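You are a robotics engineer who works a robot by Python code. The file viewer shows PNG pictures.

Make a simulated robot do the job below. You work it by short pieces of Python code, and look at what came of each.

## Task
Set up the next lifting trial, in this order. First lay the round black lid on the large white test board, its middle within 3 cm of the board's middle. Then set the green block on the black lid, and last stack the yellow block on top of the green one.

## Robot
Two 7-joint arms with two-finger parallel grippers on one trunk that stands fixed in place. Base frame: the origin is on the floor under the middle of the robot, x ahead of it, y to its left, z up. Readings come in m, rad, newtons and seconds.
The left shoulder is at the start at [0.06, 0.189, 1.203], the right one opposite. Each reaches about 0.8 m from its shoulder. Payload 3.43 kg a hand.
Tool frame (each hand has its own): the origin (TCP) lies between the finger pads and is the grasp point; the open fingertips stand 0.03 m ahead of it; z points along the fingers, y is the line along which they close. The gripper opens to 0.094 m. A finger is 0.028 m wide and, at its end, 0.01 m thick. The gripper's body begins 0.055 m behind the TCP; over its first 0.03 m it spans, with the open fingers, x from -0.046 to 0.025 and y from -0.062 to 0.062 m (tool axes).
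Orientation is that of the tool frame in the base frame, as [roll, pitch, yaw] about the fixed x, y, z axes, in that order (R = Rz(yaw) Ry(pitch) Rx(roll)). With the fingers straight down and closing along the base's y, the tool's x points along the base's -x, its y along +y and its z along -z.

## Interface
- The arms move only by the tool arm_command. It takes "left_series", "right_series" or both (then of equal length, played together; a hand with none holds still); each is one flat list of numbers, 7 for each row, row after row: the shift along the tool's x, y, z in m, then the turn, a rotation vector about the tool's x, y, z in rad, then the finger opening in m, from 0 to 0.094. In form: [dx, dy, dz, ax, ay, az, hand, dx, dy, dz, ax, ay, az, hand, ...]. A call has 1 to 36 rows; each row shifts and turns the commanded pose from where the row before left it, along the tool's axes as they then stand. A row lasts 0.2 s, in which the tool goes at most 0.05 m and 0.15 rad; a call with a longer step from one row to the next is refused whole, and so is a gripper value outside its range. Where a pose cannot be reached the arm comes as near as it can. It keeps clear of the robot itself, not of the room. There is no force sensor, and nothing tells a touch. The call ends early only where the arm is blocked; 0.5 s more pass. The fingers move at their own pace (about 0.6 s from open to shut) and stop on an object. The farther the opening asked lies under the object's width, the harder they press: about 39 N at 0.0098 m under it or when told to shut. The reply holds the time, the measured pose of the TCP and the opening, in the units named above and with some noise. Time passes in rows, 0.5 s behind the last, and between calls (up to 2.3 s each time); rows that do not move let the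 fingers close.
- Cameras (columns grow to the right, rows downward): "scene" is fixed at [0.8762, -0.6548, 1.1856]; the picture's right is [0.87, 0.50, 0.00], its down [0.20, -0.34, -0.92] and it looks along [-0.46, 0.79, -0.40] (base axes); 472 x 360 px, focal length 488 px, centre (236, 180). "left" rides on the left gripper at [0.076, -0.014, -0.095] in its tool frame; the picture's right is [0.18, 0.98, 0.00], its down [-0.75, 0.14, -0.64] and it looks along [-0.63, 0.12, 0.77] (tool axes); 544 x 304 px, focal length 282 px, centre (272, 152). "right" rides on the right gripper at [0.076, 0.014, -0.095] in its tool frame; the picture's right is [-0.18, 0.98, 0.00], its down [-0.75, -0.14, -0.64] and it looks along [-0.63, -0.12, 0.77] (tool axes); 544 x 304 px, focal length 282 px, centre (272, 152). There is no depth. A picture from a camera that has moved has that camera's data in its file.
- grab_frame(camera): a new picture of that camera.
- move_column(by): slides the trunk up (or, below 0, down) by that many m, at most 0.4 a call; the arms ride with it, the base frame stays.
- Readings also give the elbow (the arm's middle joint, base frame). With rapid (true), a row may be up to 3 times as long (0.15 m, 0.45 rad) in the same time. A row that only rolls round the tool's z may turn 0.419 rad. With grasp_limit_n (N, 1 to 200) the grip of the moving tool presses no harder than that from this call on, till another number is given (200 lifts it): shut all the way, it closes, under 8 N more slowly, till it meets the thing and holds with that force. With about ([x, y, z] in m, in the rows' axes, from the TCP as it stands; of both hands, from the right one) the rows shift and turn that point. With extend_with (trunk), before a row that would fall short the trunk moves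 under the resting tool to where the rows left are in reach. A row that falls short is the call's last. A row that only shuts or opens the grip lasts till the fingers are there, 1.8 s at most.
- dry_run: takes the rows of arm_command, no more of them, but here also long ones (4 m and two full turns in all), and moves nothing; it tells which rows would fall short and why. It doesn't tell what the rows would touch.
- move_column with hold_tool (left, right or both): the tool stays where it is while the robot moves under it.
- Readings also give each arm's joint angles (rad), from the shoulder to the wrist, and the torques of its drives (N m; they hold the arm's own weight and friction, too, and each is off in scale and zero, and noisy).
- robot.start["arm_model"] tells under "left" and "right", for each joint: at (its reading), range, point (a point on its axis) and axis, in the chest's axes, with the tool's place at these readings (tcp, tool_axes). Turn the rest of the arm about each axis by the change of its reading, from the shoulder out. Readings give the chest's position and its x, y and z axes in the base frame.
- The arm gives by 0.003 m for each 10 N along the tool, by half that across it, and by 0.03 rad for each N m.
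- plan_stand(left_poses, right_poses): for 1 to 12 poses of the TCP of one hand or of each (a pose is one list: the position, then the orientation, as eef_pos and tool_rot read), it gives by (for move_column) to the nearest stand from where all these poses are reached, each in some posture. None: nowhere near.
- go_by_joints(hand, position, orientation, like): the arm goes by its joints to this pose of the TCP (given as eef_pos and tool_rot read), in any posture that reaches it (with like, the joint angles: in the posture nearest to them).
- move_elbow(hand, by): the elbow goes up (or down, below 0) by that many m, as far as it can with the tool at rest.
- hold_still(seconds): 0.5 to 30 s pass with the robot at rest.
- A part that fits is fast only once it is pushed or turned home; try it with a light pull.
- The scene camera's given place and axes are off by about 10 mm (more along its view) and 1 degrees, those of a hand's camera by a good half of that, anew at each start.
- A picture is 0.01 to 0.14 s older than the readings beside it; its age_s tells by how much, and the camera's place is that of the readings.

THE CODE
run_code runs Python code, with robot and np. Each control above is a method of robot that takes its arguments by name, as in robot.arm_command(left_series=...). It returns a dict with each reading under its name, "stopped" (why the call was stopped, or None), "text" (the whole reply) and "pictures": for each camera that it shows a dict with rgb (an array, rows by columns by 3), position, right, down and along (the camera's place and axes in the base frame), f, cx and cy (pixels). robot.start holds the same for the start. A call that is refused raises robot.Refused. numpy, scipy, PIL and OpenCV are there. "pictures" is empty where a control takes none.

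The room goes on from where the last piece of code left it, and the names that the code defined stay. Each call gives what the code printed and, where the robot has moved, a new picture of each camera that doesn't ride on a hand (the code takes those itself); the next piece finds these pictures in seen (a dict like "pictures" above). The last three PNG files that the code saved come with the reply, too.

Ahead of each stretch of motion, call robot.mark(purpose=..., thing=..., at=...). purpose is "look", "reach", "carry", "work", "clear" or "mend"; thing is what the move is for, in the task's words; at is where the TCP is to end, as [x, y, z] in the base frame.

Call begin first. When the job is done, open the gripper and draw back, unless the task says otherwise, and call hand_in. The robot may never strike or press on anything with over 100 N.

Request:
begin()

```text
The code runs in /workdir/runs/start0.
clock: 0.0
left_eef_pos: [0.4154, 0.2248, 0.9924]
left_tool_rot: [3.141, -0.002, 3.14]
left_gripper_width: 0.0943
left_joint angles: [0.099, 0.422, 0.421, 1.854, 0.0, 0.445, -0.099]
left_joint torques: [-0.34, -12.16, -9.97, -3.99, -0.09, 0.03, -0.11]
left_elbow: [0.2664, 0.2071, 1.4285]
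right_eef_pos: [0.4534, -0.2013, 1.0398]
right_tool_rot: [3.14, -0.002, 3.141]
right_gripper_width: 0.0939
right_joint angles: [0.031, 0.37, 0.435, 1.665, 0.0, 0.67, -0.031]
right_joint torques: [-0.32, -11.48, -8.64, -4.78, 0.26, 0.1, 0.04]
right_elbow: [0.2556, -0.1967, 1.436]
trunk travel left (down, up): [-0.775, 0.215]
chest position: [0.0016, 0.0014, 1.2031]
chest axes: [[1.0, 0.0, -0.0018], [0.0, 1.0, -0.0001], [0.0018, 0.0001, 1.0]]
at 0 s; pictures: scene
```

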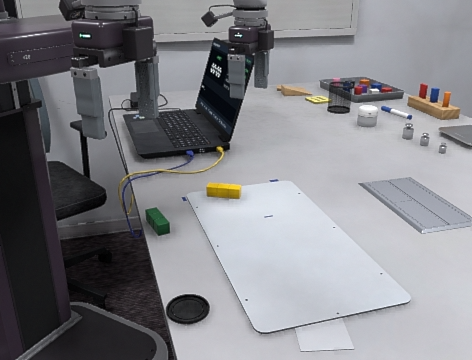

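```python
from PIL import Image
import json
print(robot.start.keys())
def save(p,name,scale=2):
    im=Image.fromarray(np.asarray(p['rgb']).astype(np.uint8))
    im=im.resize((im.width*scale,im.height*scale),Image.LANCZOS); im.save(name)
P={}
for c in ['scene','left','right']:
    r=robot.grab_frame(camera=c)
    p=r['pictures'][c]; P[c]=p
    print(c,{k:v for k,v in p.items() if k!='rgb'})
    save(p,c+'0.png',3 if c=='scene' else 2)
print(r['text'])
print(robot.start['arm_model'])
```

```text
dict_keys(['stopped', 'text', 'clock', 'left_eef_pos', 'left_tool_rot', 'left_gripper_width', 'left_joint angles', 'left_joint torques', 'left_elbow', 'right_eef_pos', 'right_tool_rot', 'right_gripper_width', 'right_joint angles', 'right_joint torques', 'right_elbow', 'trunk travel left (down, up)', 'chest position', 'chest axes', 'pictures', 'arm_model'])
scene {'position': array([ 0.8762, -0.6548,  1.1856]), 'right': array([0.8651, 0.5017, 0.    ]), 'down': array([ 0.1989, -0.343 , -0.918 ]), 'along': array([-0.4606,  0.7942, -0.3965]), 'f': 488.0, 'cx': 236.0, 'cy': 180.0, 'age_s': 0.102}
left {'position': array([0.3396, 0.2097, 1.088 ]), 'right': array([-0.1846,  0.9828,  0.0011]), 'down': array([0.7542, 0.141 , 0.6413]), 'along': array([ 0.6301,  0.1192, -0.7673]), 'f': 282.0, 'cx': 272.0, 'cy': 152.0, 'age_s': 0.089}
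right {'position': array([ 0.3774, -0.1872,  1.133 ]), 'right': array([ 0.1849,  0.9828, -0.0024]), 'down': array([ 0.7537, -0.1402,  0.6421]), 'along': array([ 0.6307, -0.1206, -0.7666]), 'f': 282.0, 'cx': 272.0, 'cy': 152.0, 'age_s': 0.094}
taken
{'left': {'at': [0.10001, 0.42272, 0.4201, 1.85319, 0.0, 0.44471, -0.10018], 'range': [[-2.25147, 2.25147], [-0.31416, 2.70526], [-0.45379, 1.65806], [0.03491, 2.56563], [-2.86234, 2.86234], [-2.00713, 0.95993], [-3.00197, 3.00197]], 'point': [[0.0581, 0.1887, -0.0995], [0.0579, 0.1887, 0.0005], [0.1224, 0.1952, 0.1454], [0.2632, 0.2094, 0.2254], [0.3315, 0.2162, 0.1624], [0.4107, 0.2242, -0.0035], [0.4109, 0.2242, -0.0735]], 'axis': [[-0.0018, -0.0001, 1.0], [-0.0999, 0.995, -0.0001], [-0.0999, 0.995, -0.0001], [-0.0999, 0.995, -0.0001], [-0.4304, -0.0431, 0.9016], [-0.1, 0.995, -0.0001], [-0.0026, -0.0001, 1.0]], 'slides': [False, False, False, False, False, False, False], 'tcp': [0.4112, 0.2242, -0.2085], 'tool_axes': [[-1.0, 0.0001, -0.0026], [0.0001, 1.0, 0.0001], [0.0026, 0.0001, -1.0]]}, 'right': {'at': [0.03142, 0.37071, 0.43459, 1.66557, -0.00017, 0.67003, -0.03124], 'range': [[-2.25147, 2.25147], [-0.31416, 2.70526], [-0.45379, 1.65806], [0.03491, 2.56563], [-2.86234, 2.86234], [-2.00713, 0.95993], [-3.00197, 3.00197]], 'point': [[0.0581, -0.1889, -0.0995], [0.0579, -0.1889, 0.0005], [0.1151, -0.1907, 0.1486], [0.2534, -0.1951, 0.2338], [0.3344, -0.1976, 0.1877], [0.4489, -0.2012, 0.0438], [0.4491, -0.2012, -0.0262]], 'axis': [[0.0018, 0.0001, -1.0], [0.0314, 0.9995, 0.0001], [0.0314, 0.9995, 0.0001], [0.0314, 0.9995, 0.0001], [0.6226, -0.0195, -0.7823], [0.0313, 0.9995, 0.0], [0.0024, -0.0001, -1.0]], 'slides': [False, False, False, False, False, False, False], 'tcp': [0.4494, -0.2012, -0.1612], 'tool_axes': [[-1.0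, 0.0, -0.0024], [0.0, 1.0, -0.0001], [0.0024, -0.0001, -1.0]]}}
at 0 s; pictures: scene0.png, left0.png, right0.png
```

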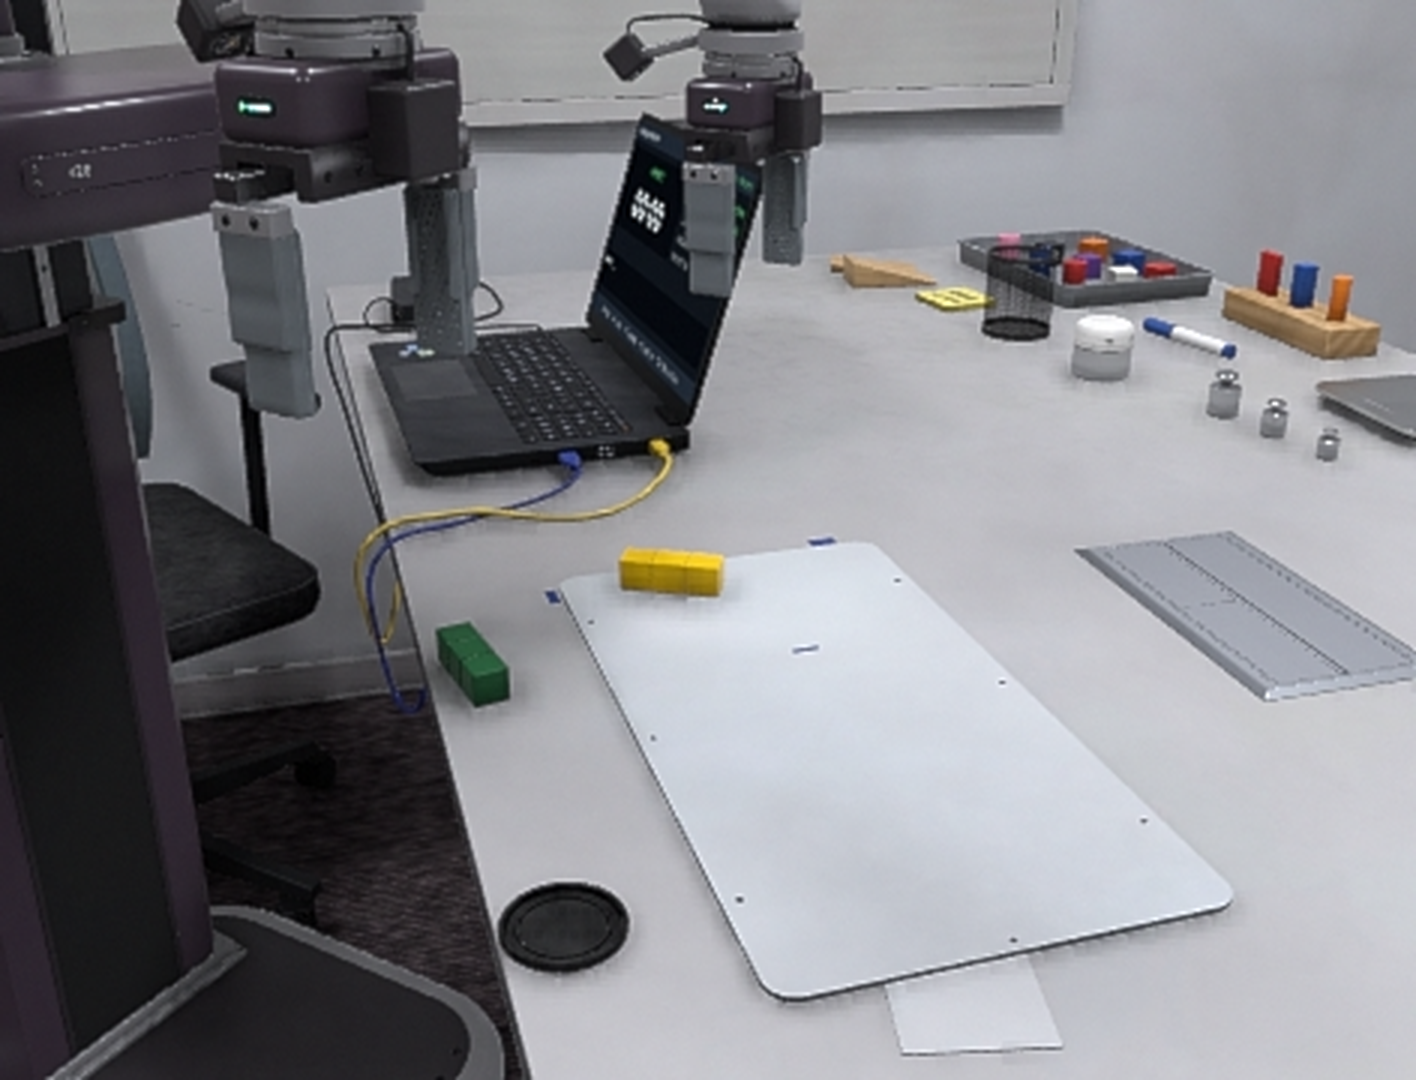

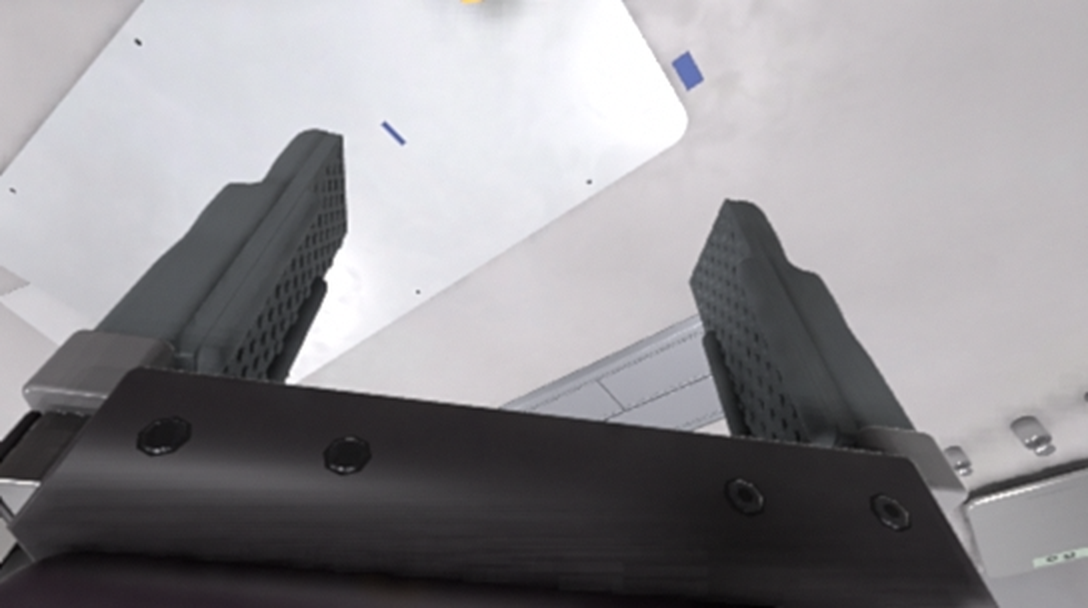

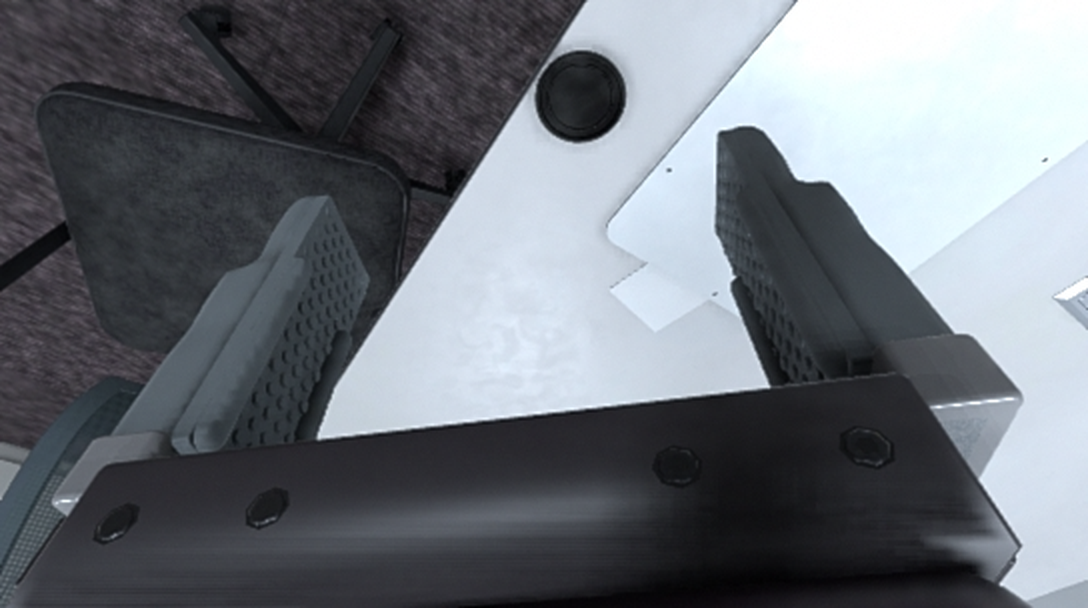

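```python
def ray(p,u,v):
    d=np.array(p['along'])+np.array(p['right'])*(u-p['cx'])/p['f']+np.array(p['down'])*(v-p['cy'])/p['f']
    return np.array(p['position']),d/np.linalg.norm(d)
def tri(rs):
    A=np.zeros((3,3));b=np.zeros(3)
    for o,d in rs:
        M=np.eye(3)-np.outer(d,d);A+=M;b+=M@o
    x=np.linalg.solve(A,b)
    return x,[np.linalg.norm(np.cross(x-o,d)) for o,d in rs]
def onz(p,u,v,z):
    o,d=ray(p,u,v);return o+d*(z-o[2])/d[2]
def proj(p,X):
    d=np.array(X)-p['position'];z=d@p['along']
    return np.array([p['cx']+p['f']*(d@p['right'])/z,p['cy']+p['f']*(d@p['down'])/z])
S=lambda u,v:ray(P['scene'],u/3,v/3)
L=lambda u,v:ray(P['left'],u/2,v/2)
Rr=lambda u,v:ray(P['right'],u/2,v/2)
np.set_printoptions(precision=4,suppress=True)
for n,rs in dict(lid=[S(564,926),Rr(581,96)],h1=[S(740,899),Rr(669,170),L(12,190)],h2=[S(1014,940),Rr(714,294)],h3=[S(1002,682),Rr(1045,160),L(418,291)],h4=[S(897,580),L(589,182)],h5=[S(653,738),L(138,41)],tape=[S(805,649),L(393,133)],tape2=[S(821,542),L(688,71)]).items():
    print(n,*tri(rs))
def crop(p,box,name,scale=8):
    im=Image.fromarray(np.asarray(p['rgb']).astype(np.uint8)).crop(box)
    im.resize((im.width*scale,im.height*scale),Image.BICUBIC).save(name)
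crop(P['scene'],(130,165,260,245),'c1.png',10)
crop(P['scene'],(155,280,235,335),'c2.png',12)
crop(P['right'],(255,10,330,85),'c3.png',12)
```

```text
lid [ 0.5242 -0.1886  0.7302] [np.float64(0.0005096974167883315), np.float64(0.0005096974167883021)]
h1 [ 0.5939 -0.1273  0.731 ] [np.float64(0.004685700920208859), np.float64(0.002972822144373923), np.float64(0.006594272156748887)]
h2 [ 0.7199 -0.0965  0.7368] [np.float64(5.555016366935293e-05), np.float64(5.555016366922909e-05)]
h3 [0.6327 0.156  0.7318] [np.float64(0.008068252159265363), np.float64(0.005611464955393427), np.float64(0.007673339536379488)]
h4 [0.5096 0.2705 0.7322] [np.float64(0.00802230454096525), np.float64(0.008022304540965157)]
h5 [ 0.4728 -0.0132  0.7295] [np.float64(0.005870164897342206), np.float64(0.0058701648973422445)]
tape [0.5003 0.1369 0.7309] [np.float64(0.0072079675122821455), np.float64(0.0072079675122823745)]
tape2 [0.4271 0.3131 0.7283] [np.float64(0.008306519745769509), np.float64(0.008306519745769611)]
at 0 s; pictures: c1.png, c2.png, c3.png
```

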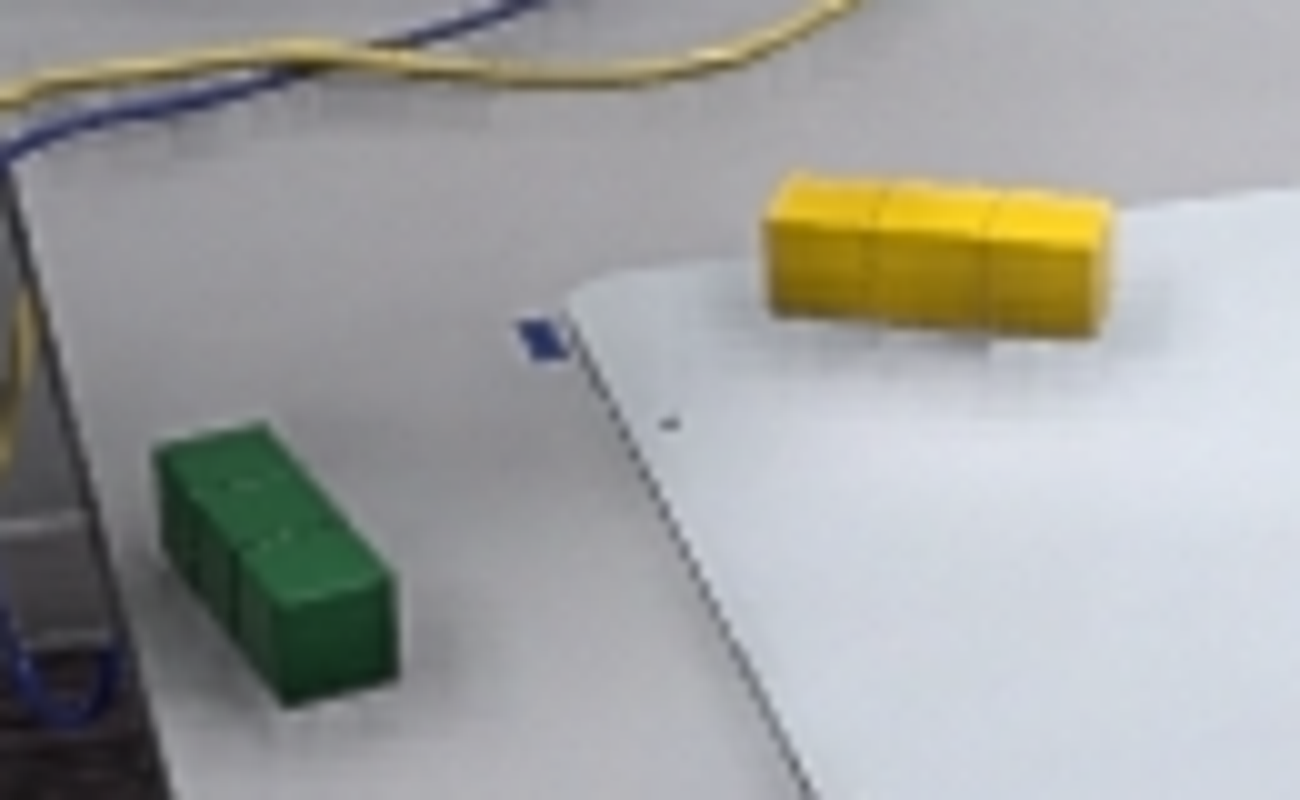

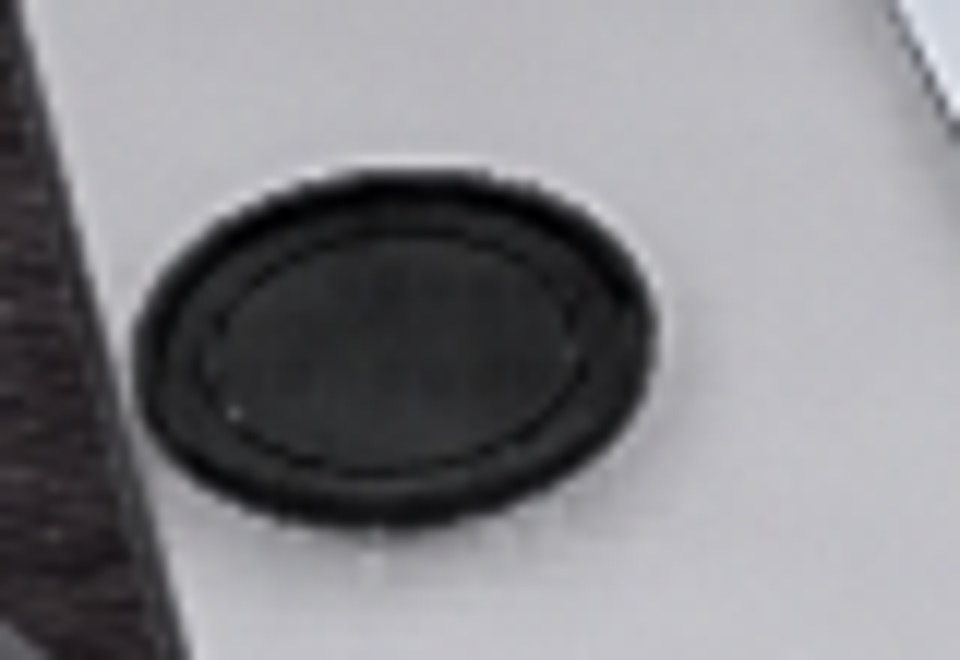

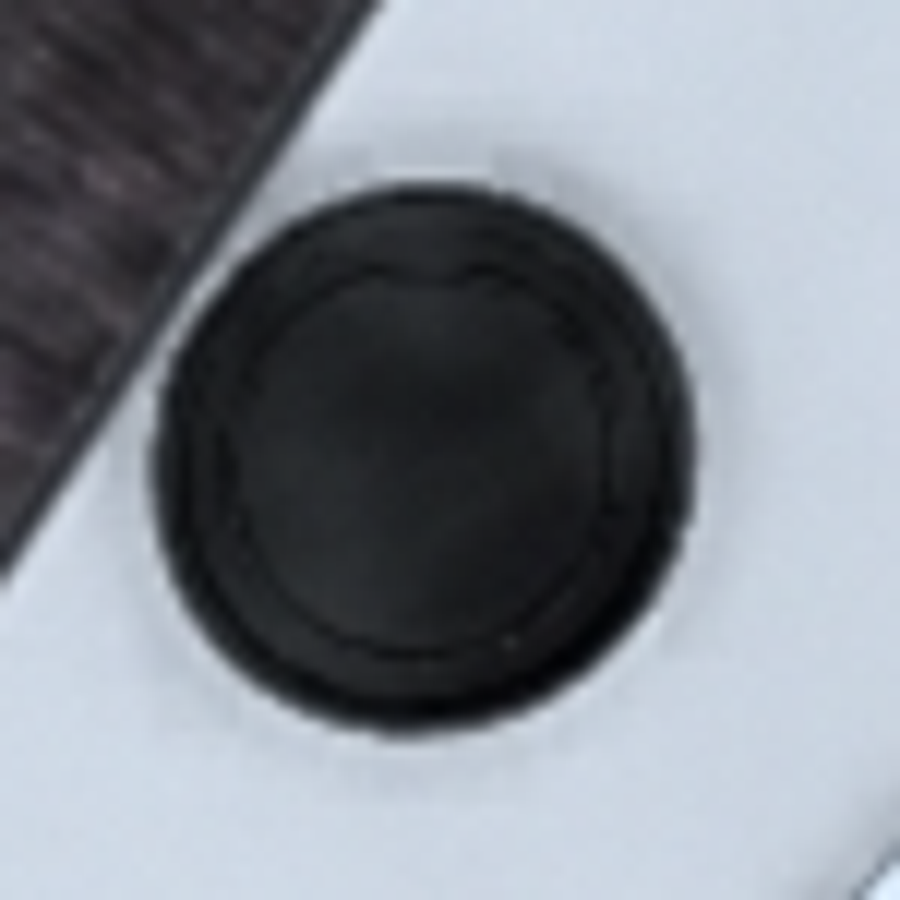

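```python
import cv2
def grab(c,n=6):
    ims=[];ps=[]
    for i in range(n):
        p=robot.grab_frame(camera=c)['pictures'][c];ims.append(np.asarray(p['rgb']).astype(float));ps.append(p)
    q=dict(ps[-1]);q['rgb']=np.mean(ims,0)
    for k in ['position','right','down','along']:
        q[k]=np.mean([np.array(p[k]) for p in ps],0)
    return q
for c in P: P[c]=grab(c,8)
def spot(p,u,v,r=3):
    g=p['rgb'].mean(2);u0,v0=int(round(u-0.5)),int(round(v-0.5))
    w=g[v0-r:v0+r+1,u0-r:u0+r+1]
    bg=np.median(w);m=np.clip(bg-w-0.25*(bg-w.min()),0,None)
    ys,xs=np.mgrid[v0-r:v0+r+1,u0-r:u0+r+1]
    return np.array([(m*xs).sum()/m.sum()+.5,(m*ys).sum()/m.sum()+.5])
feat=dict(h1=dict(scene=(740,899),right=(669,170),left=(12,190)),h2=dict(scene=(1014,940),right=(714,294)),h3=dict(scene=(1002,682),right=(1045,160),left=(418,291)),h4=dict(scene=(897,580),left=(589,182)),h5=dict(scene=(653,738),left=(138,41)),h6=dict(scene=(1144,821)),h7=dict(scene=(591,622)),tape=dict(scene=(805,649),left=(393,133)),tape2=dict(scene=(821,542),left=(688,71)))
F={}
for n,d in feat.items():
    F[n]={}
    for c,(u,v) in d.items():
        s=3 if c=='scene' else 2
        F[n][c]=spot(P[c],u/s,v/s,2 if n[0]=='h' else (7 if n=='tape' else (6 if c=='scene' else 12)))
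    print(n,F[n])
crop(P['scene'],(60,40,280,150),'c1.png',6)
crop(P['scene'],(170,170,420,360),'c2.png',5)
print(P['left'],P['right']['position'])
```

```text
h1 {'scene': array([246.6028, 299.9394]), 'right': array([334.6021,  85.106 ]), 'left': array([ 6.3789, 95.2501])}
h2 {'scene': array([337.8884, 313.4577]), 'right': array([357.4805, 147.1047])}
h3 {'scene': array([334.0331, 227.5   ]), 'right': array([522.5617,  80.0477]), 'left': array([209.0218, 146.0114])}
h4 {'scene': array([299.1223, 193.5   ]), 'left': array([294.6934,  91.0299])}
h5 {'scene': array([217.72  , 246.1044]), 'left': array([69.1236, 21.1746])}
h6 {'scene': array([381.316 , 273.6009])}
h7 {'scene': array([197.0066, 207.4906])}
tape {'scene': array([268.5824, 216.4958]), 'left': array([196.8569,  66.7132])}
tape2 {'scene': array([273.7932, 180.6979]), 'left': array([343.8465,  35.5103])}
{'position': array([0.3396, 0.2097, 1.088 ]), 'right': array([-0.1846,  0.9828,  0.0011]), 'down': array([0.7542, 0.141 , 0.6413]), 'along': array([ 0.6301,  0.1192, -0.7673]), 'f': 282.0, 'cx': 272.0, 'cy': 152.0, 'age_s': 0.089, 'rgb': array([[[188.25 , 183.5  , 186.875],
        [188.25 , 183.375, 186.375],
        [187.875, 183.   , 186.125],
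        ...,
        [182.125, 177.625, 180.25 ],
        [181.75 , 177.375, 179.875],
        [181.   , 176.5  , 179.5  ]],

       [[188.625, 183.625, 186.625],
        [188.125, 183.25 , 186.125],
        [188.125, 183.125, 186.25 ],
        ...,
        [182.125, 177.75 , 180.625],
        [181.5  , 176.875, 180.   ],
        [182.125, 177.125, 180.375]],

       [[188.75 , 184.125, 187.   ],
        [187.75 , 183.25 , 186.125],
        [188.625, 183.75 , 186.625],
        ...,
        [181.125, 176.875, 180.25 ],
        [181.625, 177.25 , 180.375],
        [181.625, 176.625, 179.75 ]],

       ...,

       [[ 45.75 ,  37.375,  44.   ],
        [ 45.5  ,  36.875,  43.375],
        [ 45.75 ,  37.   ,  43.75 ],
        ...,
        [147.375, 145.125, 149.   ],
        [147.375, 145.125, 148.875],
        [147.875, 145.25 , 148.875]],

       [[ 45.75 ,  37.25 ,  43.625],
        [ 45.625,  37.125,  43.625],
        [ 45.75 ,  37.375,  44.125],
        ...,
        [147.5  , 145.625, 149.375],
        [147.125, 145.125, 148.75 ],
        [147.375, 145.25 , 148.875]],

       [[ 46.   ,  37.5  ,  43.875],
        [ 45.875,  37.5  ,  43.875],
        [ 45.625,  37.5  ,  44.125],
        ...,
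        [147.75 , 145.875, 149.625],
        [148.25 , 146.125, 149.875],
        [148.125, 146.   , 149.5  ]]], shape=(304, 544, 3))} [ 0.3774 -0.1872  1.133 ]
at 0 s; pictures: c1.png, c2.png
```

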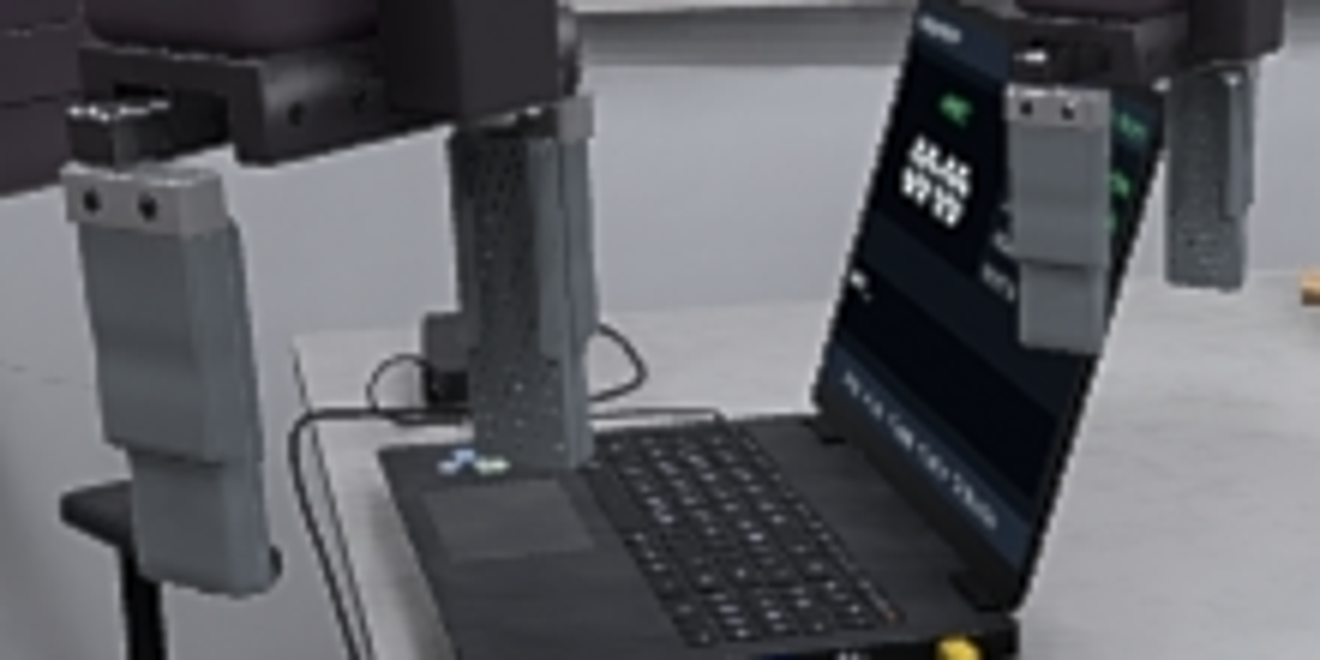

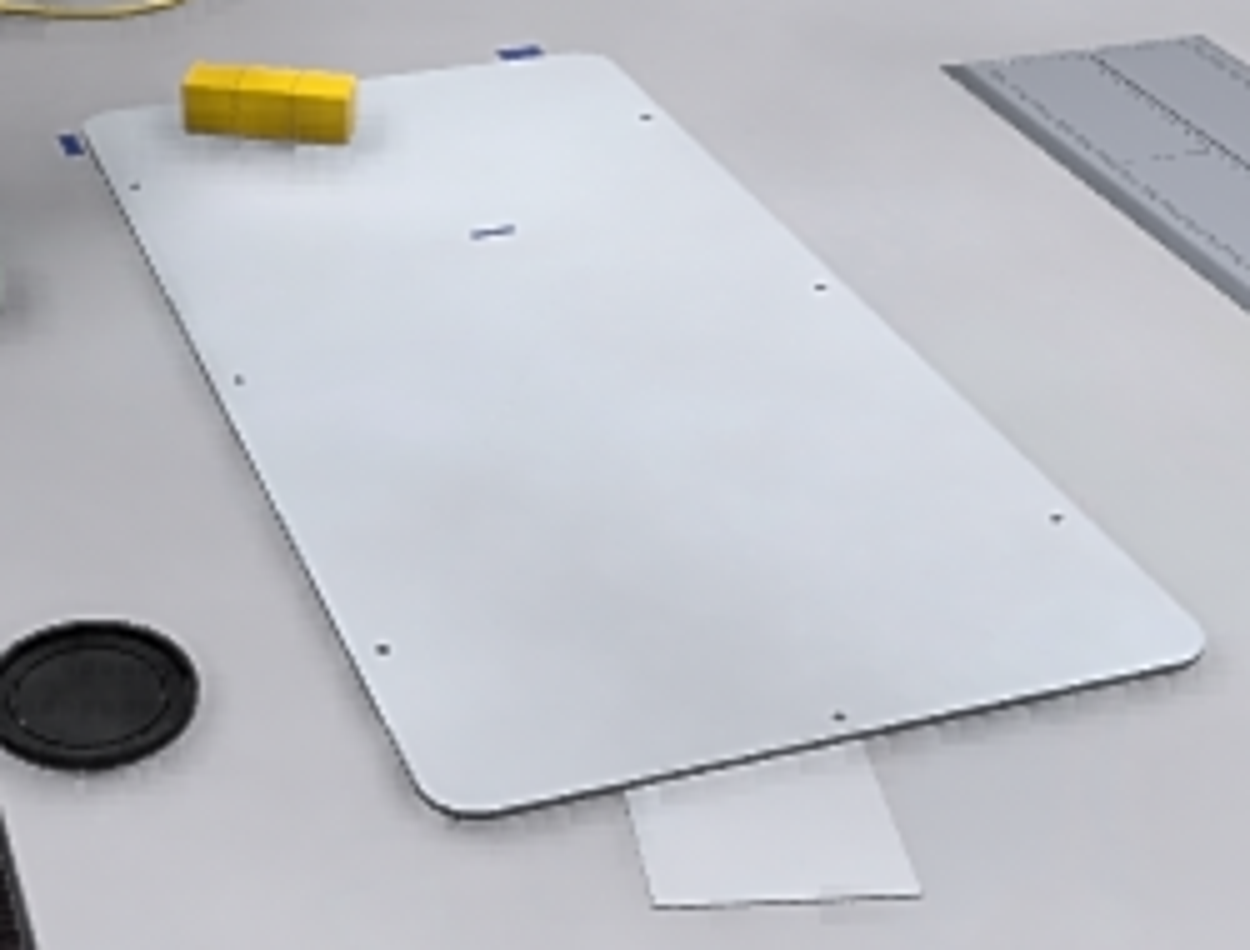

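```python
from scipy.spatial.transform import Rotation as Rot
from scipy.optimize import least_squares
def Rm(rpy): return Rot.from_euler('xyz',rpy).as_matrix()
def adj(p,x):
    C=np.array([p['right'],p['down'],p['along']]).T
    q=dict(p);q['position']=np.array(p['position'])+C@x[:3]
    C2=C@Rot.from_rotvec(x[3:6]).as_matrix()
    q['right'],q['down'],q['along']=C2.T
    return q
st=robot.start
def tool(st,h): return np.array(st[h+'_eef_pos']),Rm(st[h+'_tool_rot'])
known=[]
for h,a,b in [('right',(93.3,137.3),(149.2,117.0)),('left',(237,98.3),(260.8,87.8))]:
    t,Rt=tool(st,h)
    known.append(('scene',t+Rt@np.array([0,-.052,.03]),a,1.2));known.append(('scene',t+Rt@np.array([0,.052,.03]),b,1.2))
for k in known: print(proj(P['scene'],k[1]),k[2])
for h in ['left','right']:
    t,Rt=tool(st,h)
    for y in [-.047,.047]:
        print(h,[2*proj(P[h],t+Rt@np.array([x,y,.03])) for x in (.014,-.014)])
crop(P['left'],(120,50,420,170),'c1.png',4)
crop(P['right'],(120,50,420,170),'c2.png',4)
```

```text
[ 98.5019 129.4932] (93.3, 137.3)
[153.8113 109.5075] (149.2, 117.0)
[244.3807  93.0932] (237, 98.3)
[268.2521  83.2432] (260.8, 87.8)
left [array([360.1915, 138.6517]), array([362.2696, 237.9733])]
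left [array([739.747, 204.673]), array([699.8334, 289.7442])]
right [array([350.8482, 208.2647]), array([390.7641, 293.8813])]
right [array([736.2873, 143.0188]), array([732.934 , 243.1247])]
at 0 s; pictures: c1.png, c2.png
```

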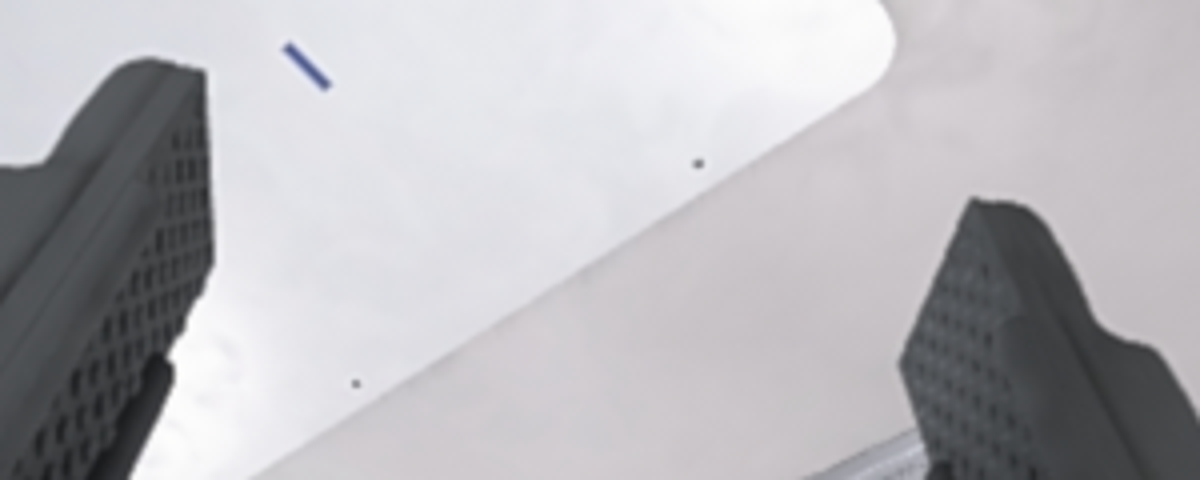

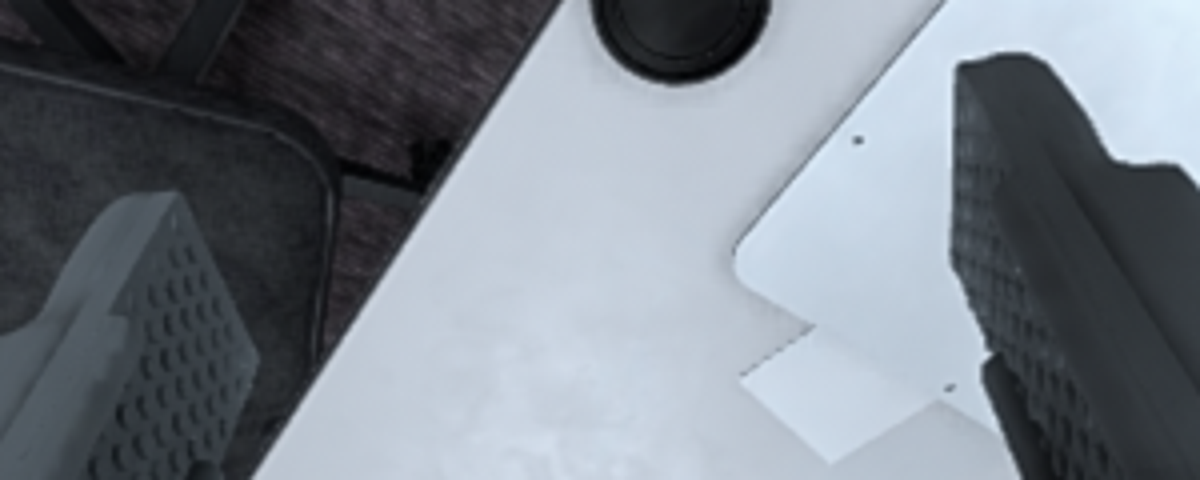

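```python
cp=lambda u,v:(120+u/4,50+v/4)
tips={'left':[((.014,-.047),cp(205,70)),((-.014,-.047),cp(215,265)),((.014,.047),cp(973,197)),((-.014,.047),cp(899,363))],
'right':[((.014,-.047),cp(176,190)),((-.014,-.047),cp(260,357)),((.014,.047),cp(956,64)),((-.014,.047),cp(950,260))]}
kn=list(known)
for h in tips:
    t,Rt=tool(st,h)
    for (x,y),uv in tips[h]: kn.append((h,t+Rt@np.array([x,y,.03]),uv,1.2))
F['lid']=dict(scene=np.array([155+396/12,280+349/12]),right=np.array([255+425/12,10+460/12]))
names=list(F);cams=['scene','left','right']
def unpack(x):
    return {c:adj(P[c],x[6*i:6*i+6]) for i,c in enumerate(cams)},x[18],x[19:].reshape(-1,2)
dz=dict(tape2=-.003,lid=0.001)
def res(x):
    Q,z,pts=unpack(x);r=[]
    for i,c in enumerate(cams):
        s=1 if c=='scene' else .55
        r+=list(x[6*i:6*i+3]/(np.array([.008,.008,.014])*s));r+=list(x[6*i+3:6*i+6]/(.014*s))
    for n,pt in zip(names,pts):
        for c,uv in F[n].items():
            r+=list((proj(Q[c],[*pt,z+dz.get(n,0)])-uv)/(.4 if n[0]=='h' else .8))
    for c,X,uv,s in kn: r+=list((proj(Q[c],X)-uv)/s)
    return np.array(r)
x0=np.r_[np.zeros(18),.73,np.ravel([onz(P['scene'],*F[n]['scene'],.73)[:2] for n in names])]
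sol=least_squares(res,x0);Q,zb,pts=unpack(sol.x)
print(sol.x[:18].reshape(3,6),zb,np.sqrt(np.diag(np.linalg.inv(sol.jac.T@sol.jac)))[18:]);print(dict(zip(names,pts)));print(sol.fun)
X=sol.x.copy()
c2=lambda u,v,z=zb:onz(Q['scene'],170+u/5,170+v/5,z)[:2]
edges=[(c2(100,152),c2(412,775)),(c2(500,810),c2(1170,660)),(c2(1190,612),c2(620,68)),(c2(560,55),c2(120,108))]
def inter(a,b):
    t=np.linalg.solve(np.array([a[1]-a[0],b[0]-b[1]]).T,b[0]-a[0]);return a[0]+t[0]*(a[1]-a[0])
cor=np.array([inter(edges[i],edges[(i+1)%4]) for i in range(4)]);print(cor,cor.mean(0),np.linalg.norm(cor-np.roll(cor,1,0),axis=1))
```

```text
[[ 0.0002 -0.0066 -0.0146  0.0004  0.0139  0.0084]
 [ 0.005   0.0017  0.0004  0.0016 -0.0099  0.0051]
 [ 0.003   0.003   0.0011 -0.0005  0.0139 -0.0056]] 0.7328381609952813 [0.0021 0.0018 0.001  0.0027 0.0012 0.002  0.0013 0.0015 0.0013 0.0013
 0.0009 0.0027 0.0022 0.002  0.0023 0.0016 0.0012 0.0014 0.0017 0.0017
 0.0013]
{'h1': array([ 0.5962, -0.1218]), 'h2': array([ 0.7284, -0.0845]), 'h3': array([0.6383, 0.1631]), 'h4': array([0.518 , 0.2773]), 'h5': array([ 0.4758, -0.0069]), 'h6': array([0.7586, 0.0494]), 'h7': array([0.3551, 0.1066]), 'tape': array([0.5063, 0.1429]), 'tape2': array([0.4352, 0.3205]), 'lid': array([ 0.5287, -0.1824])}
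[ 0.0191 -0.8289 -1.0445  0.0256  0.9947  0.5983  1.1365  0.3849  0.0466
  0.2141 -1.2816  0.6592  0.6856  0.6924  0.1402 -0.0654  1.8095 -0.722
 -0.0271  0.5713  0.2255 -0.3004  0.0286  0.1043  0.141   0.1197 -0.0104
 -0.2836 -0.2606  0.0281  0.1291  0.0245 -0.1024  0.2959  0.0727 -0.035
 -0.0182 -0.0464  0.7178  0.0482 -0.1522 -0.3474 -0.      0.      0.
 -0.      0.0369  0.0513  0.0081 -0.0304  0.1739  0.3604  0.0464 -0.0991
 -0.6051 -1.2994 -0.2074  0.8988  0.617   0.0009 -1.0521 -0.4108 -0.2565
 -0.3507 -0.5497 -0.1074  0.4952 -0.5965  0.5428  0.4546 -0.2267 -0.4455
 -0.4744  1.0022  0.3406 -0.7519  0.1926  1.286  -0.408  -0.9505 -0.2139
  0.7953]
[[ 0.6455 -0.1826]
 [ 0.8214  0.0053]
 [ 0.4697  0.3385]
 [ 0.2915  0.1581]] [0.557  0.0798] [0.4912 0.2574 0.4845 0.2536]
at 0 s; pictures: none, as the robot has not moved
```

```python
def boxpts(x,zt):
    cx,cy,a,l,w,h=x
    e1=np.array([np.cos(a),np.sin(a),0]);e2=np.array([-np.sin(a),np.cos(a),0])
    return lambda i,j,k:np.array([cx,cy,zt])+e1*l/2*i+e2*w/2*j+np.array([0,0,h*k])
c1=lambda u,v:np.array([130+u/10,165+v/10])
gobs=[((-1,-1,1),c1(153,447)),((-1,1,1),c1(265,422)),((1,1,1),c1(397,572)),((1,-1,1),c1(280,603)),((1,-1,0),c1(283,710)),((1,1,0),c1(400,680)),((-1,-1,0),c1(163,550))]
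yobs=[((-1,-1,1),c1(763,217)),((-1,1,1),c1(791,172)),((1,1,1),c1(1114,200)),((1,-1,1),c1(1100,250)),((-1,-1,0),c1(768,316)),((1,-1,0),c1(1098,340))]
for nm,obs,zt,x0 in [('g',gobs,.7295,[.35,-.02,-.8,.075,.025,.025]),('y',yobs,.733,[.37,.18,.7,.075,.025,.025])]:
    s=least_squares(lambda x:np.ravel([proj(Q['scene'],boxpts(x,zt)(*ijk))-uv for ijk,uv in obs]),x0)
    print(nm,s.x,np.degrees(s.x[2]),s.fun)
# lid silhouettes
def contour(p,box,th=None,up=8):
    g=p['rgb'].mean(2)[box[1]:box[3],box[0]:box[2]].astype(np.float32)
    g=cv2.resize(g,None,fx=up,fy=up,interpolation=cv2.INTER_CUBIC)
    m=(g<th).astype(np.uint8)
    n,lab=cv2.connectedComponents(m);m=(lab==lab[m.shape[0]//2,m.shape[1]//2]).astype(np.uint8)
    c=max(cv2.findContours(m,cv2.RETR_EXTERNAL,cv2.CHAIN_APPROX_NONE)[0],key=len)[:,0,:]
    return (c+.5)/up+np.array(box[:2])
cs=contour(Q['scene'],(160,288,216,330),95);cr=contour(Q['right'],(260,18,320,78),100)
print(cv2.fitEllipse(cs.astype(np.float32)),cv2.fitEllipse(cr.astype(np.float32)))
def sil(p,x,zt,pts):
    a=np.linspace(0,2*np.pi,90,endpoint=False)
    pp=np.array([proj(p,[x[0]+x[2]*np.cos(t),x[1]+x[2]*np.sin(t),zt+k*x[3]]) for t in a for k in (0,1)]).astype(np.float32)
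    hull=cv2.convexHull(pp)
    n=np.c_[np.cos(a),np.sin(a)][::3]
    pp=np.array([proj(p,[x[0]+x[2]*np.cos(t),x[1]+x[2]*np.sin(t),zt+k*x[3]]) for t in a for k in (0,1)])
    return (pp@n.T).max(0)-(pts@n.T).max(0)
s=least_squares(lambda x:np.r_[sil(Q['scene'],x,x[4],cs),sil(Q['right'],x,x[4],cr)],[.528,-.183,.033,.007,.73]);print(s.x,np.abs(s.fun).max())
s=least_squares(lambda x:np.r_[sil(Q['scene'],x,.73,cs)],[.528,-.183,.033,.007]);print(s.x,np.abs(s.fun).max())
print('table edge',onz(Q['scene'],530/3,1070/3,.73),onz(Q['scene'],430/3,680/3,.73))
print('laptop',[onz(Q['scene'],u/3,v/3,.745) for u,v in [(425,460),(690,432),(372,345)]])
im=np.clip(Q['scene']['rgb']*3,0,255);q=dict(Q['scene']);q['rgb']=im;crop(q,(155,280,235,335),'c2.png',12)
im=np.clip(Q['right']['rgb']*3,0,255);q=dict(Q['right']);q['rgb']=im;crop(q,(255,10,330,85),'c3.png',12)
```

```text
g [ 0.3295  0.0046 -0.5715  0.0735  0.0237  0.0234] -32.74636326885041 [ 0.036   0.0109  0.0269  0.018  -0.1785  0.139  -0.2473 -0.1403  0.2566
 -0.0543  0.2011  0.036  -0.0924 -0.006 ]
y [0.3755 0.1865 0.3181 0.0749 0.0252 0.0232] 18.22813396726113 [ 0.0871  0.2512  0.0256  0.2526  0.3973 -0.0526 -0.2773 -0.4452 -0.14
 -0.1476 -0.0862  0.15  ]
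((187.79969787597656, 309.41845703125), (30.048595428466797, 43.79082107543945), 83.97171020507812) ((290.2657775878906, 48.27533721923828), (44.61296844482422, 46.328773498535156), 35.059051513671875)
[ 0.5294 -0.1825  0.0319  0.0053  0.7301] 0.37321153774463767
[ 0.5293 -0.1824  0.032   0.0052] 0.31708573898436043
table edge [ 0.5702 -0.2684  0.73  ] [ 0.3055 -0.0111  0.73  ]
laptop [array([0.0598, 0.2863, 0.745 ]), array([0.2295, 0.4668, 0.745 ]), array([-0.2345,  0.5532,  0.745 ])]
at 0 s; pictures: c2.png, c3.png
```

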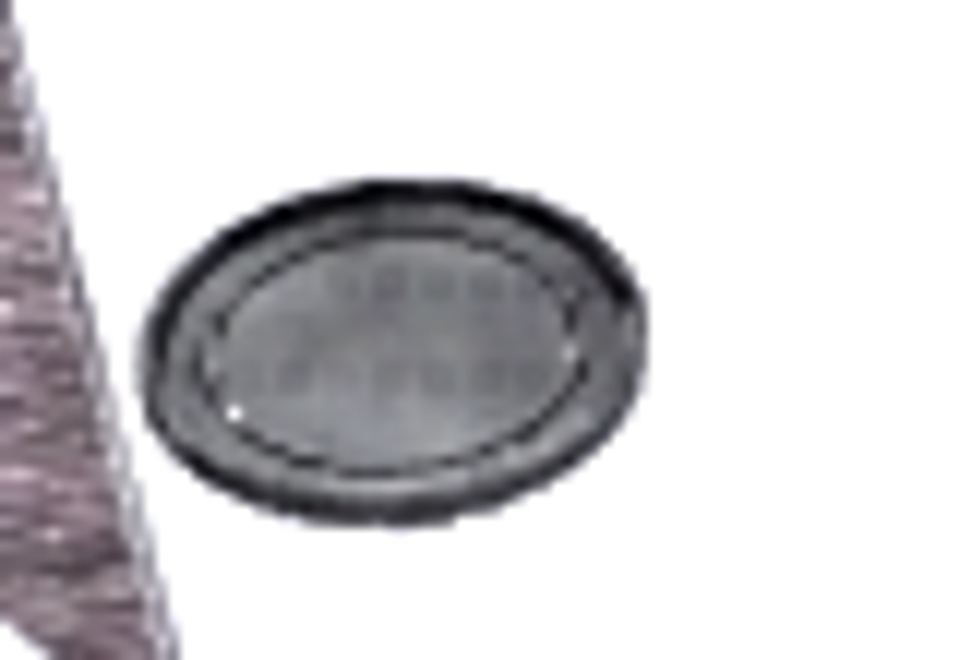

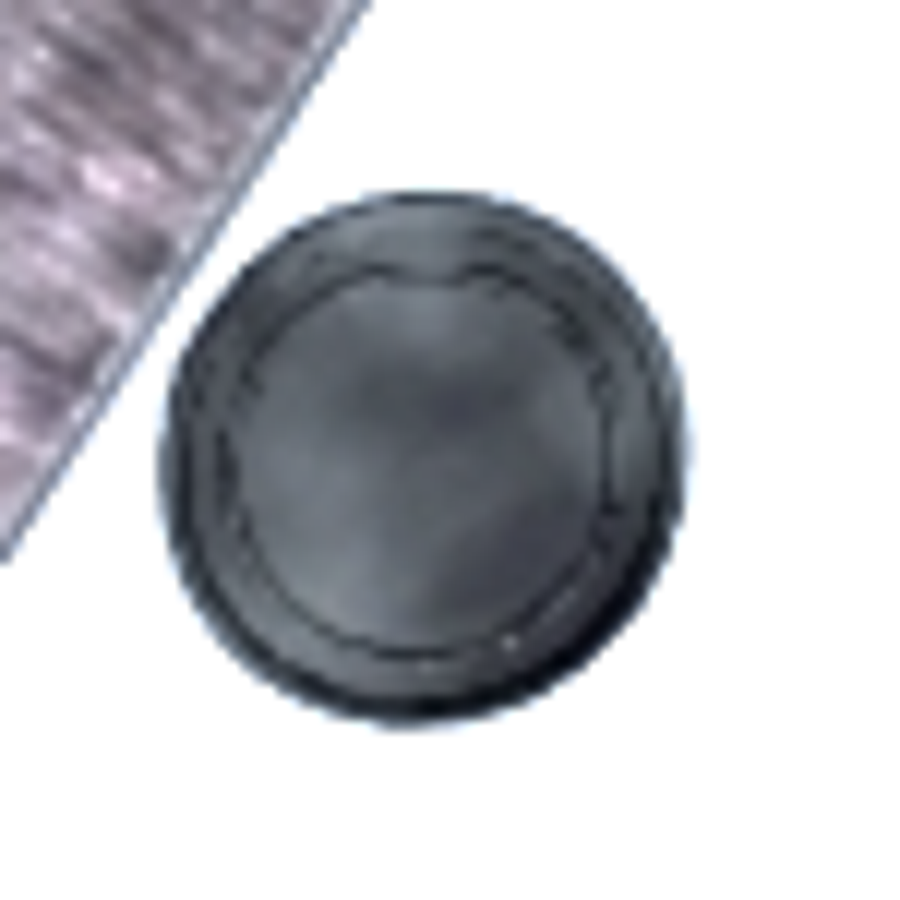

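```python
def rpy(yaw): return [np.pi,0,np.pi+yaw]
d2r=np.radians
rp=[[.529,-.182,.76,*rpy(d2r(45))],[.529,-.182,.84,*rpy(d2r(45))],[.557,.079,.763,*rpy(d2r(45))],[.557,.079,.84,*rpy(d2r(45))]]
lp=[[.33,.005,.762,*rpy(d2r(-33))],[.33,.005,.85,*rpy(d2r(-33))],[.3755,.1865,.765,*rpy(d2r(18))],[.557,.079,.77,*rpy(d2r(-10))],[.557,.079,.87,*rpy(d2r(-10))]]
print(robot.plan_stand(left_poses=lp,right_poses=rp)['text'])
print(robot.plan_stand(right_poses=rp)['text'])
print(robot.plan_stand(left_poses=lp)['text'])
def onerow(p0,R0,p1,R1,g):
    return list(R0.T@(np.array(p1)-p0))+list(Rot.from_matrix(R0.T@R1).as_rotvec())+[g]
def rows_to(p0,R0,poses):
    out=[]
    for p1,R1,g in poses:
        out+=onerow(p0,R0,p1,R1,g);p0,R0=np.array(p1),R1
    return [float(v) for v in out]
Ry=lambda a:Rm(rpy(d2r(a)))
t,Rt=tool(st,'right')
print(robot.dry_run(right_series=rows_to(t,Rt,[([.529,-.182,.84],Ry(45),.09),([.529,-.182,.76],Ry(45),.09),([.54,-.1,.82],Ry(45),.09),([.557,.079,.80],Ry(45),.09),([.557,.079,.763],Ry(45),.09)]))['text'])
```

```text
by: None
by: None
by: -0.1
right hand would fall short: row 4, 5 (row 4: joint 6 at its end (1 is at the shoulder); short by 0.012 m and 0.0 rad; the last pose is in reach with the trunk moved by -0.1 m; with extend_with the robot looks for a place from which the rows are in reach)
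at 0 s; pictures: scene
```

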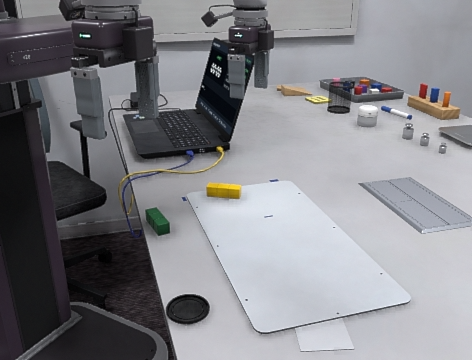

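```python
AM=robot.start['arm_model']
def fk(h,q,cz=1.2031):
    m=AM[h];p=np.array(m['tcp']);A=np.array(m['tool_axes']).T
    for i in range(6,-1,-1):
        Rj=Rot.from_rotvec(np.array(m['axis'][i])/np.linalg.norm(m['axis'][i])*(q[i]-m['at'][i])).as_matrix();o=np.array(m['point'][i])
        p=o+Rj@(p-o);A=Rj@A
    C=np.array(st['chest axes']).T
    return np.array([.0016,.0014,cz])+C@p,C@A
def ik(h,p,R_,cz,marg=0.0):
    m=AM[h];rg=np.array(m['range']);q0=np.array(m['at'])
    def f(q):
        a,A=fk(h,q,cz);return np.r_[(a-p)*1000,Rot.from_matrix(A.T@R_).as_rotvec()*300,(q-q0)*.05]
    s=least_squares(f,q0,bounds=(rg[:,0]+marg,rg[:,1]-marg));return s.x,np.linalg.norm(s.fun[:6])
for by in [0,-.04,-.07,-.1,-.13,-.16]:
    print(by)
    for h,p,a in [('right',[.529,-.182,.76],45),('right',[.557,.079,.763],45),('right',[.557,.079,.80],45),('right',[.553,.072,.79],45),('left',[.557,.079,.765],-10),('left',[.557,.079,.85],-10),('left',[.33,.005,.76],-33)]:
        q,e=ik(h,np.array(p),Ry(a),1.2031+by,0.02);print('  ',h,p,q.round(2),round(e,1))
for pp in [rp[:1],rp[2:3],[[.557,.079,.79,*rpy(d2r(45))]]]: print(robot.plan_stand(right_poses=pp)['text'])
```

```text
0
   right [0.529, -0.182, 0.76] [-0.01  1.36  0.31  0.97  0.    0.5  -0.77] 0.0
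   right [0.557, 0.079, 0.763] [-0.49  1.91 -0.22  0.47  0.    0.94 -0.29] 16.1
   right [0.557, 0.079, 0.8] [-0.49  1.79 -0.22  0.61  0.    0.94 -0.29] 8.1
   right [0.553, 0.072, 0.79] [-0.48  1.82 -0.22  0.59  0.    0.94 -0.3 ] 4.9
   left [0.557, 0.079, 0.765] [-0.22  1.55  0.09  0.83 -0.    0.67  0.05] 0.0
   left [0.557, 0.079, 0.85] [-0.22  1.25  0.17  1.05 -0.    0.68  0.05] 0.0
   left [0.33, 0.005, 0.76] [-0.6   1.05  0.6   1.49  0.06 -0.   -0.04] 0.0
-0.04
   right [0.529, -0.182, 0.76] [-0.01  1.22  0.35  1.07  0.    0.51 -0.77] 0.0
   right [0.557, 0.079, 0.763] [-0.49  1.78 -0.22  0.62  0.    0.94 -0.29] 7.7
   right [0.557, 0.079, 0.8] [-0.49  1.66 -0.22  0.75  0.    0.94 -0.29] 3.7
   right [0.553, 0.072, 0.79] [-0.48  1.63 -0.11  0.68  0.    0.94 -0.3 ] 0.0
   left [0.557, 0.079, 0.765] [-0.22  1.4   0.13  0.95 -0.    0.66  0.05] 0.0
   left [0.557, 0.079, 0.85] [-0.22  1.14  0.18  1.11 -0.    0.71  0.05] 0.0
   left [0.33, 0.005, 0.76] [-0.6   0.91  0.6   1.6  -0.    0.03  0.03] 0.0
-0.07
   right [0.529, -0.182, 0.76] [-0.01  1.12  0.37  1.13  0.    0.53 -0.77] 0.0
   right [0.557, 0.079, 0.763] [-0.49  1.68 -0.22  0.72  0.    0.94 -0.29] 4.2
   right [0.557, 0.079, 0.8] [-0.49  1.57 -0.22  0.84  0.    0.94 -0.29] 2.8
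   right [0.553, 0.072, 0.79] [-0.48  1.47  0.03  0.7   0.    0.94 -0.3 ] 0.0
   left [0.557, 0.079, 0.765] [-0.22  1.3   0.16  1.02 -0.    0.67  0.05] 0.0
   left [0.557, 0.079, 0.85] [-0.22  1.06  0.18  1.15 -0.    0.75  0.05] 0.0
   left [0.33, 0.005, 0.76] [-0.6   0.81  0.6   1.67 -0.    0.06  0.03] 0.0
-0.1
   right [0.529, -0.182, 0.76] [-0.01  1.03  0.38  1.18  0.    0.55 -0.77] 0.0
   right [0.557, 0.079, 0.763] [-0.49  1.59 -0.22  0.82  0.    0.94 -0.29] 2.9
   right [0.557, 0.079, 0.8] [-0.49  1.48 -0.22  0.93  0.    0.94 -0.29] 3.8
   right [0.553, 0.072, 0.79] [-0.48  1.39 -0.01  0.82  0.    0.94 -0.3 ] 0.0
   left [0.557, 0.079, 0.765] [-0.22  1.21  0.17  1.07 -0.    0.69  0.05] 0.0
   left [0.557, 0.079, 0.85] [-0.22  1.    0.17  1.18 -0.    0.79  0.05] 0.0
   left [0.33, 0.005, 0.76] [-0.6   0.72  0.59  1.74 -0.    0.1   0.02] 0.0
-0.13
   right [0.529, -0.182, 0.76] [-0.01  0.95  0.38  1.23  0.    0.59 -0.77] 0.0
   right [0.557, 0.079, 0.763] [-0.49  1.5  -0.22  0.91  0.    0.94 -0.29] 3.4
   right [0.557, 0.079, 0.8] [-0.49  1.39 -0.22  1.01  0.    0.94 -0.29] 6.4
   right [0.553, 0.072, 0.79] [-0.48  1.41 -0.22  1.01  0.    0.94 -0.3 ] 1.1
   left [0.557, 0.079, 0.765] [-0.22  1.13  0.18  1.12 -0.    0.72  0.05] 0.0
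   left [0.557, 0.079, 0.85] [-0.22  0.94  0.16  1.2  -0.    0.84  0.05] 0.0
   left [0.33, 0.005, 0.76] [-0.6   0.63  0.57  1.8  -0.    0.15  0.02] 0.0
-0.16
   right [0.529, -0.182, 0.76] [-0.01  0.87  0.38  1.27  0.    0.63 -0.77] 0.0
   right [0.557, 0.079, 0.763] [-0.49  1.41 -0.22  0.99  0.    0.94 -0.29] 5.7
   right [0.557, 0.079, 0.8] [-0.49  1.3  -0.22  1.08  0.    0.94 -0.29] 10.6
   right [0.553, 0.072, 0.79] [-0.48  1.32 -0.22  1.08  0.    0.94 -0.3 ] 5.0
   left [0.557, 0.079, 0.765] [-0.22  1.05  0.18  1.16 -0.    0.76  0.05] 0.0
   left [0.557, 0.079, 0.85] [-0.22  0.88  0.15  1.21 -0.    0.9   0.05] 0.0
   left [0.33, 0.005, 0.76] [-0.6   0.54  0.54  1.85 -0.    0.21  0.02] 0.0
by: -0.2
by: None
by: None
at 0 s; pictures: scene
```

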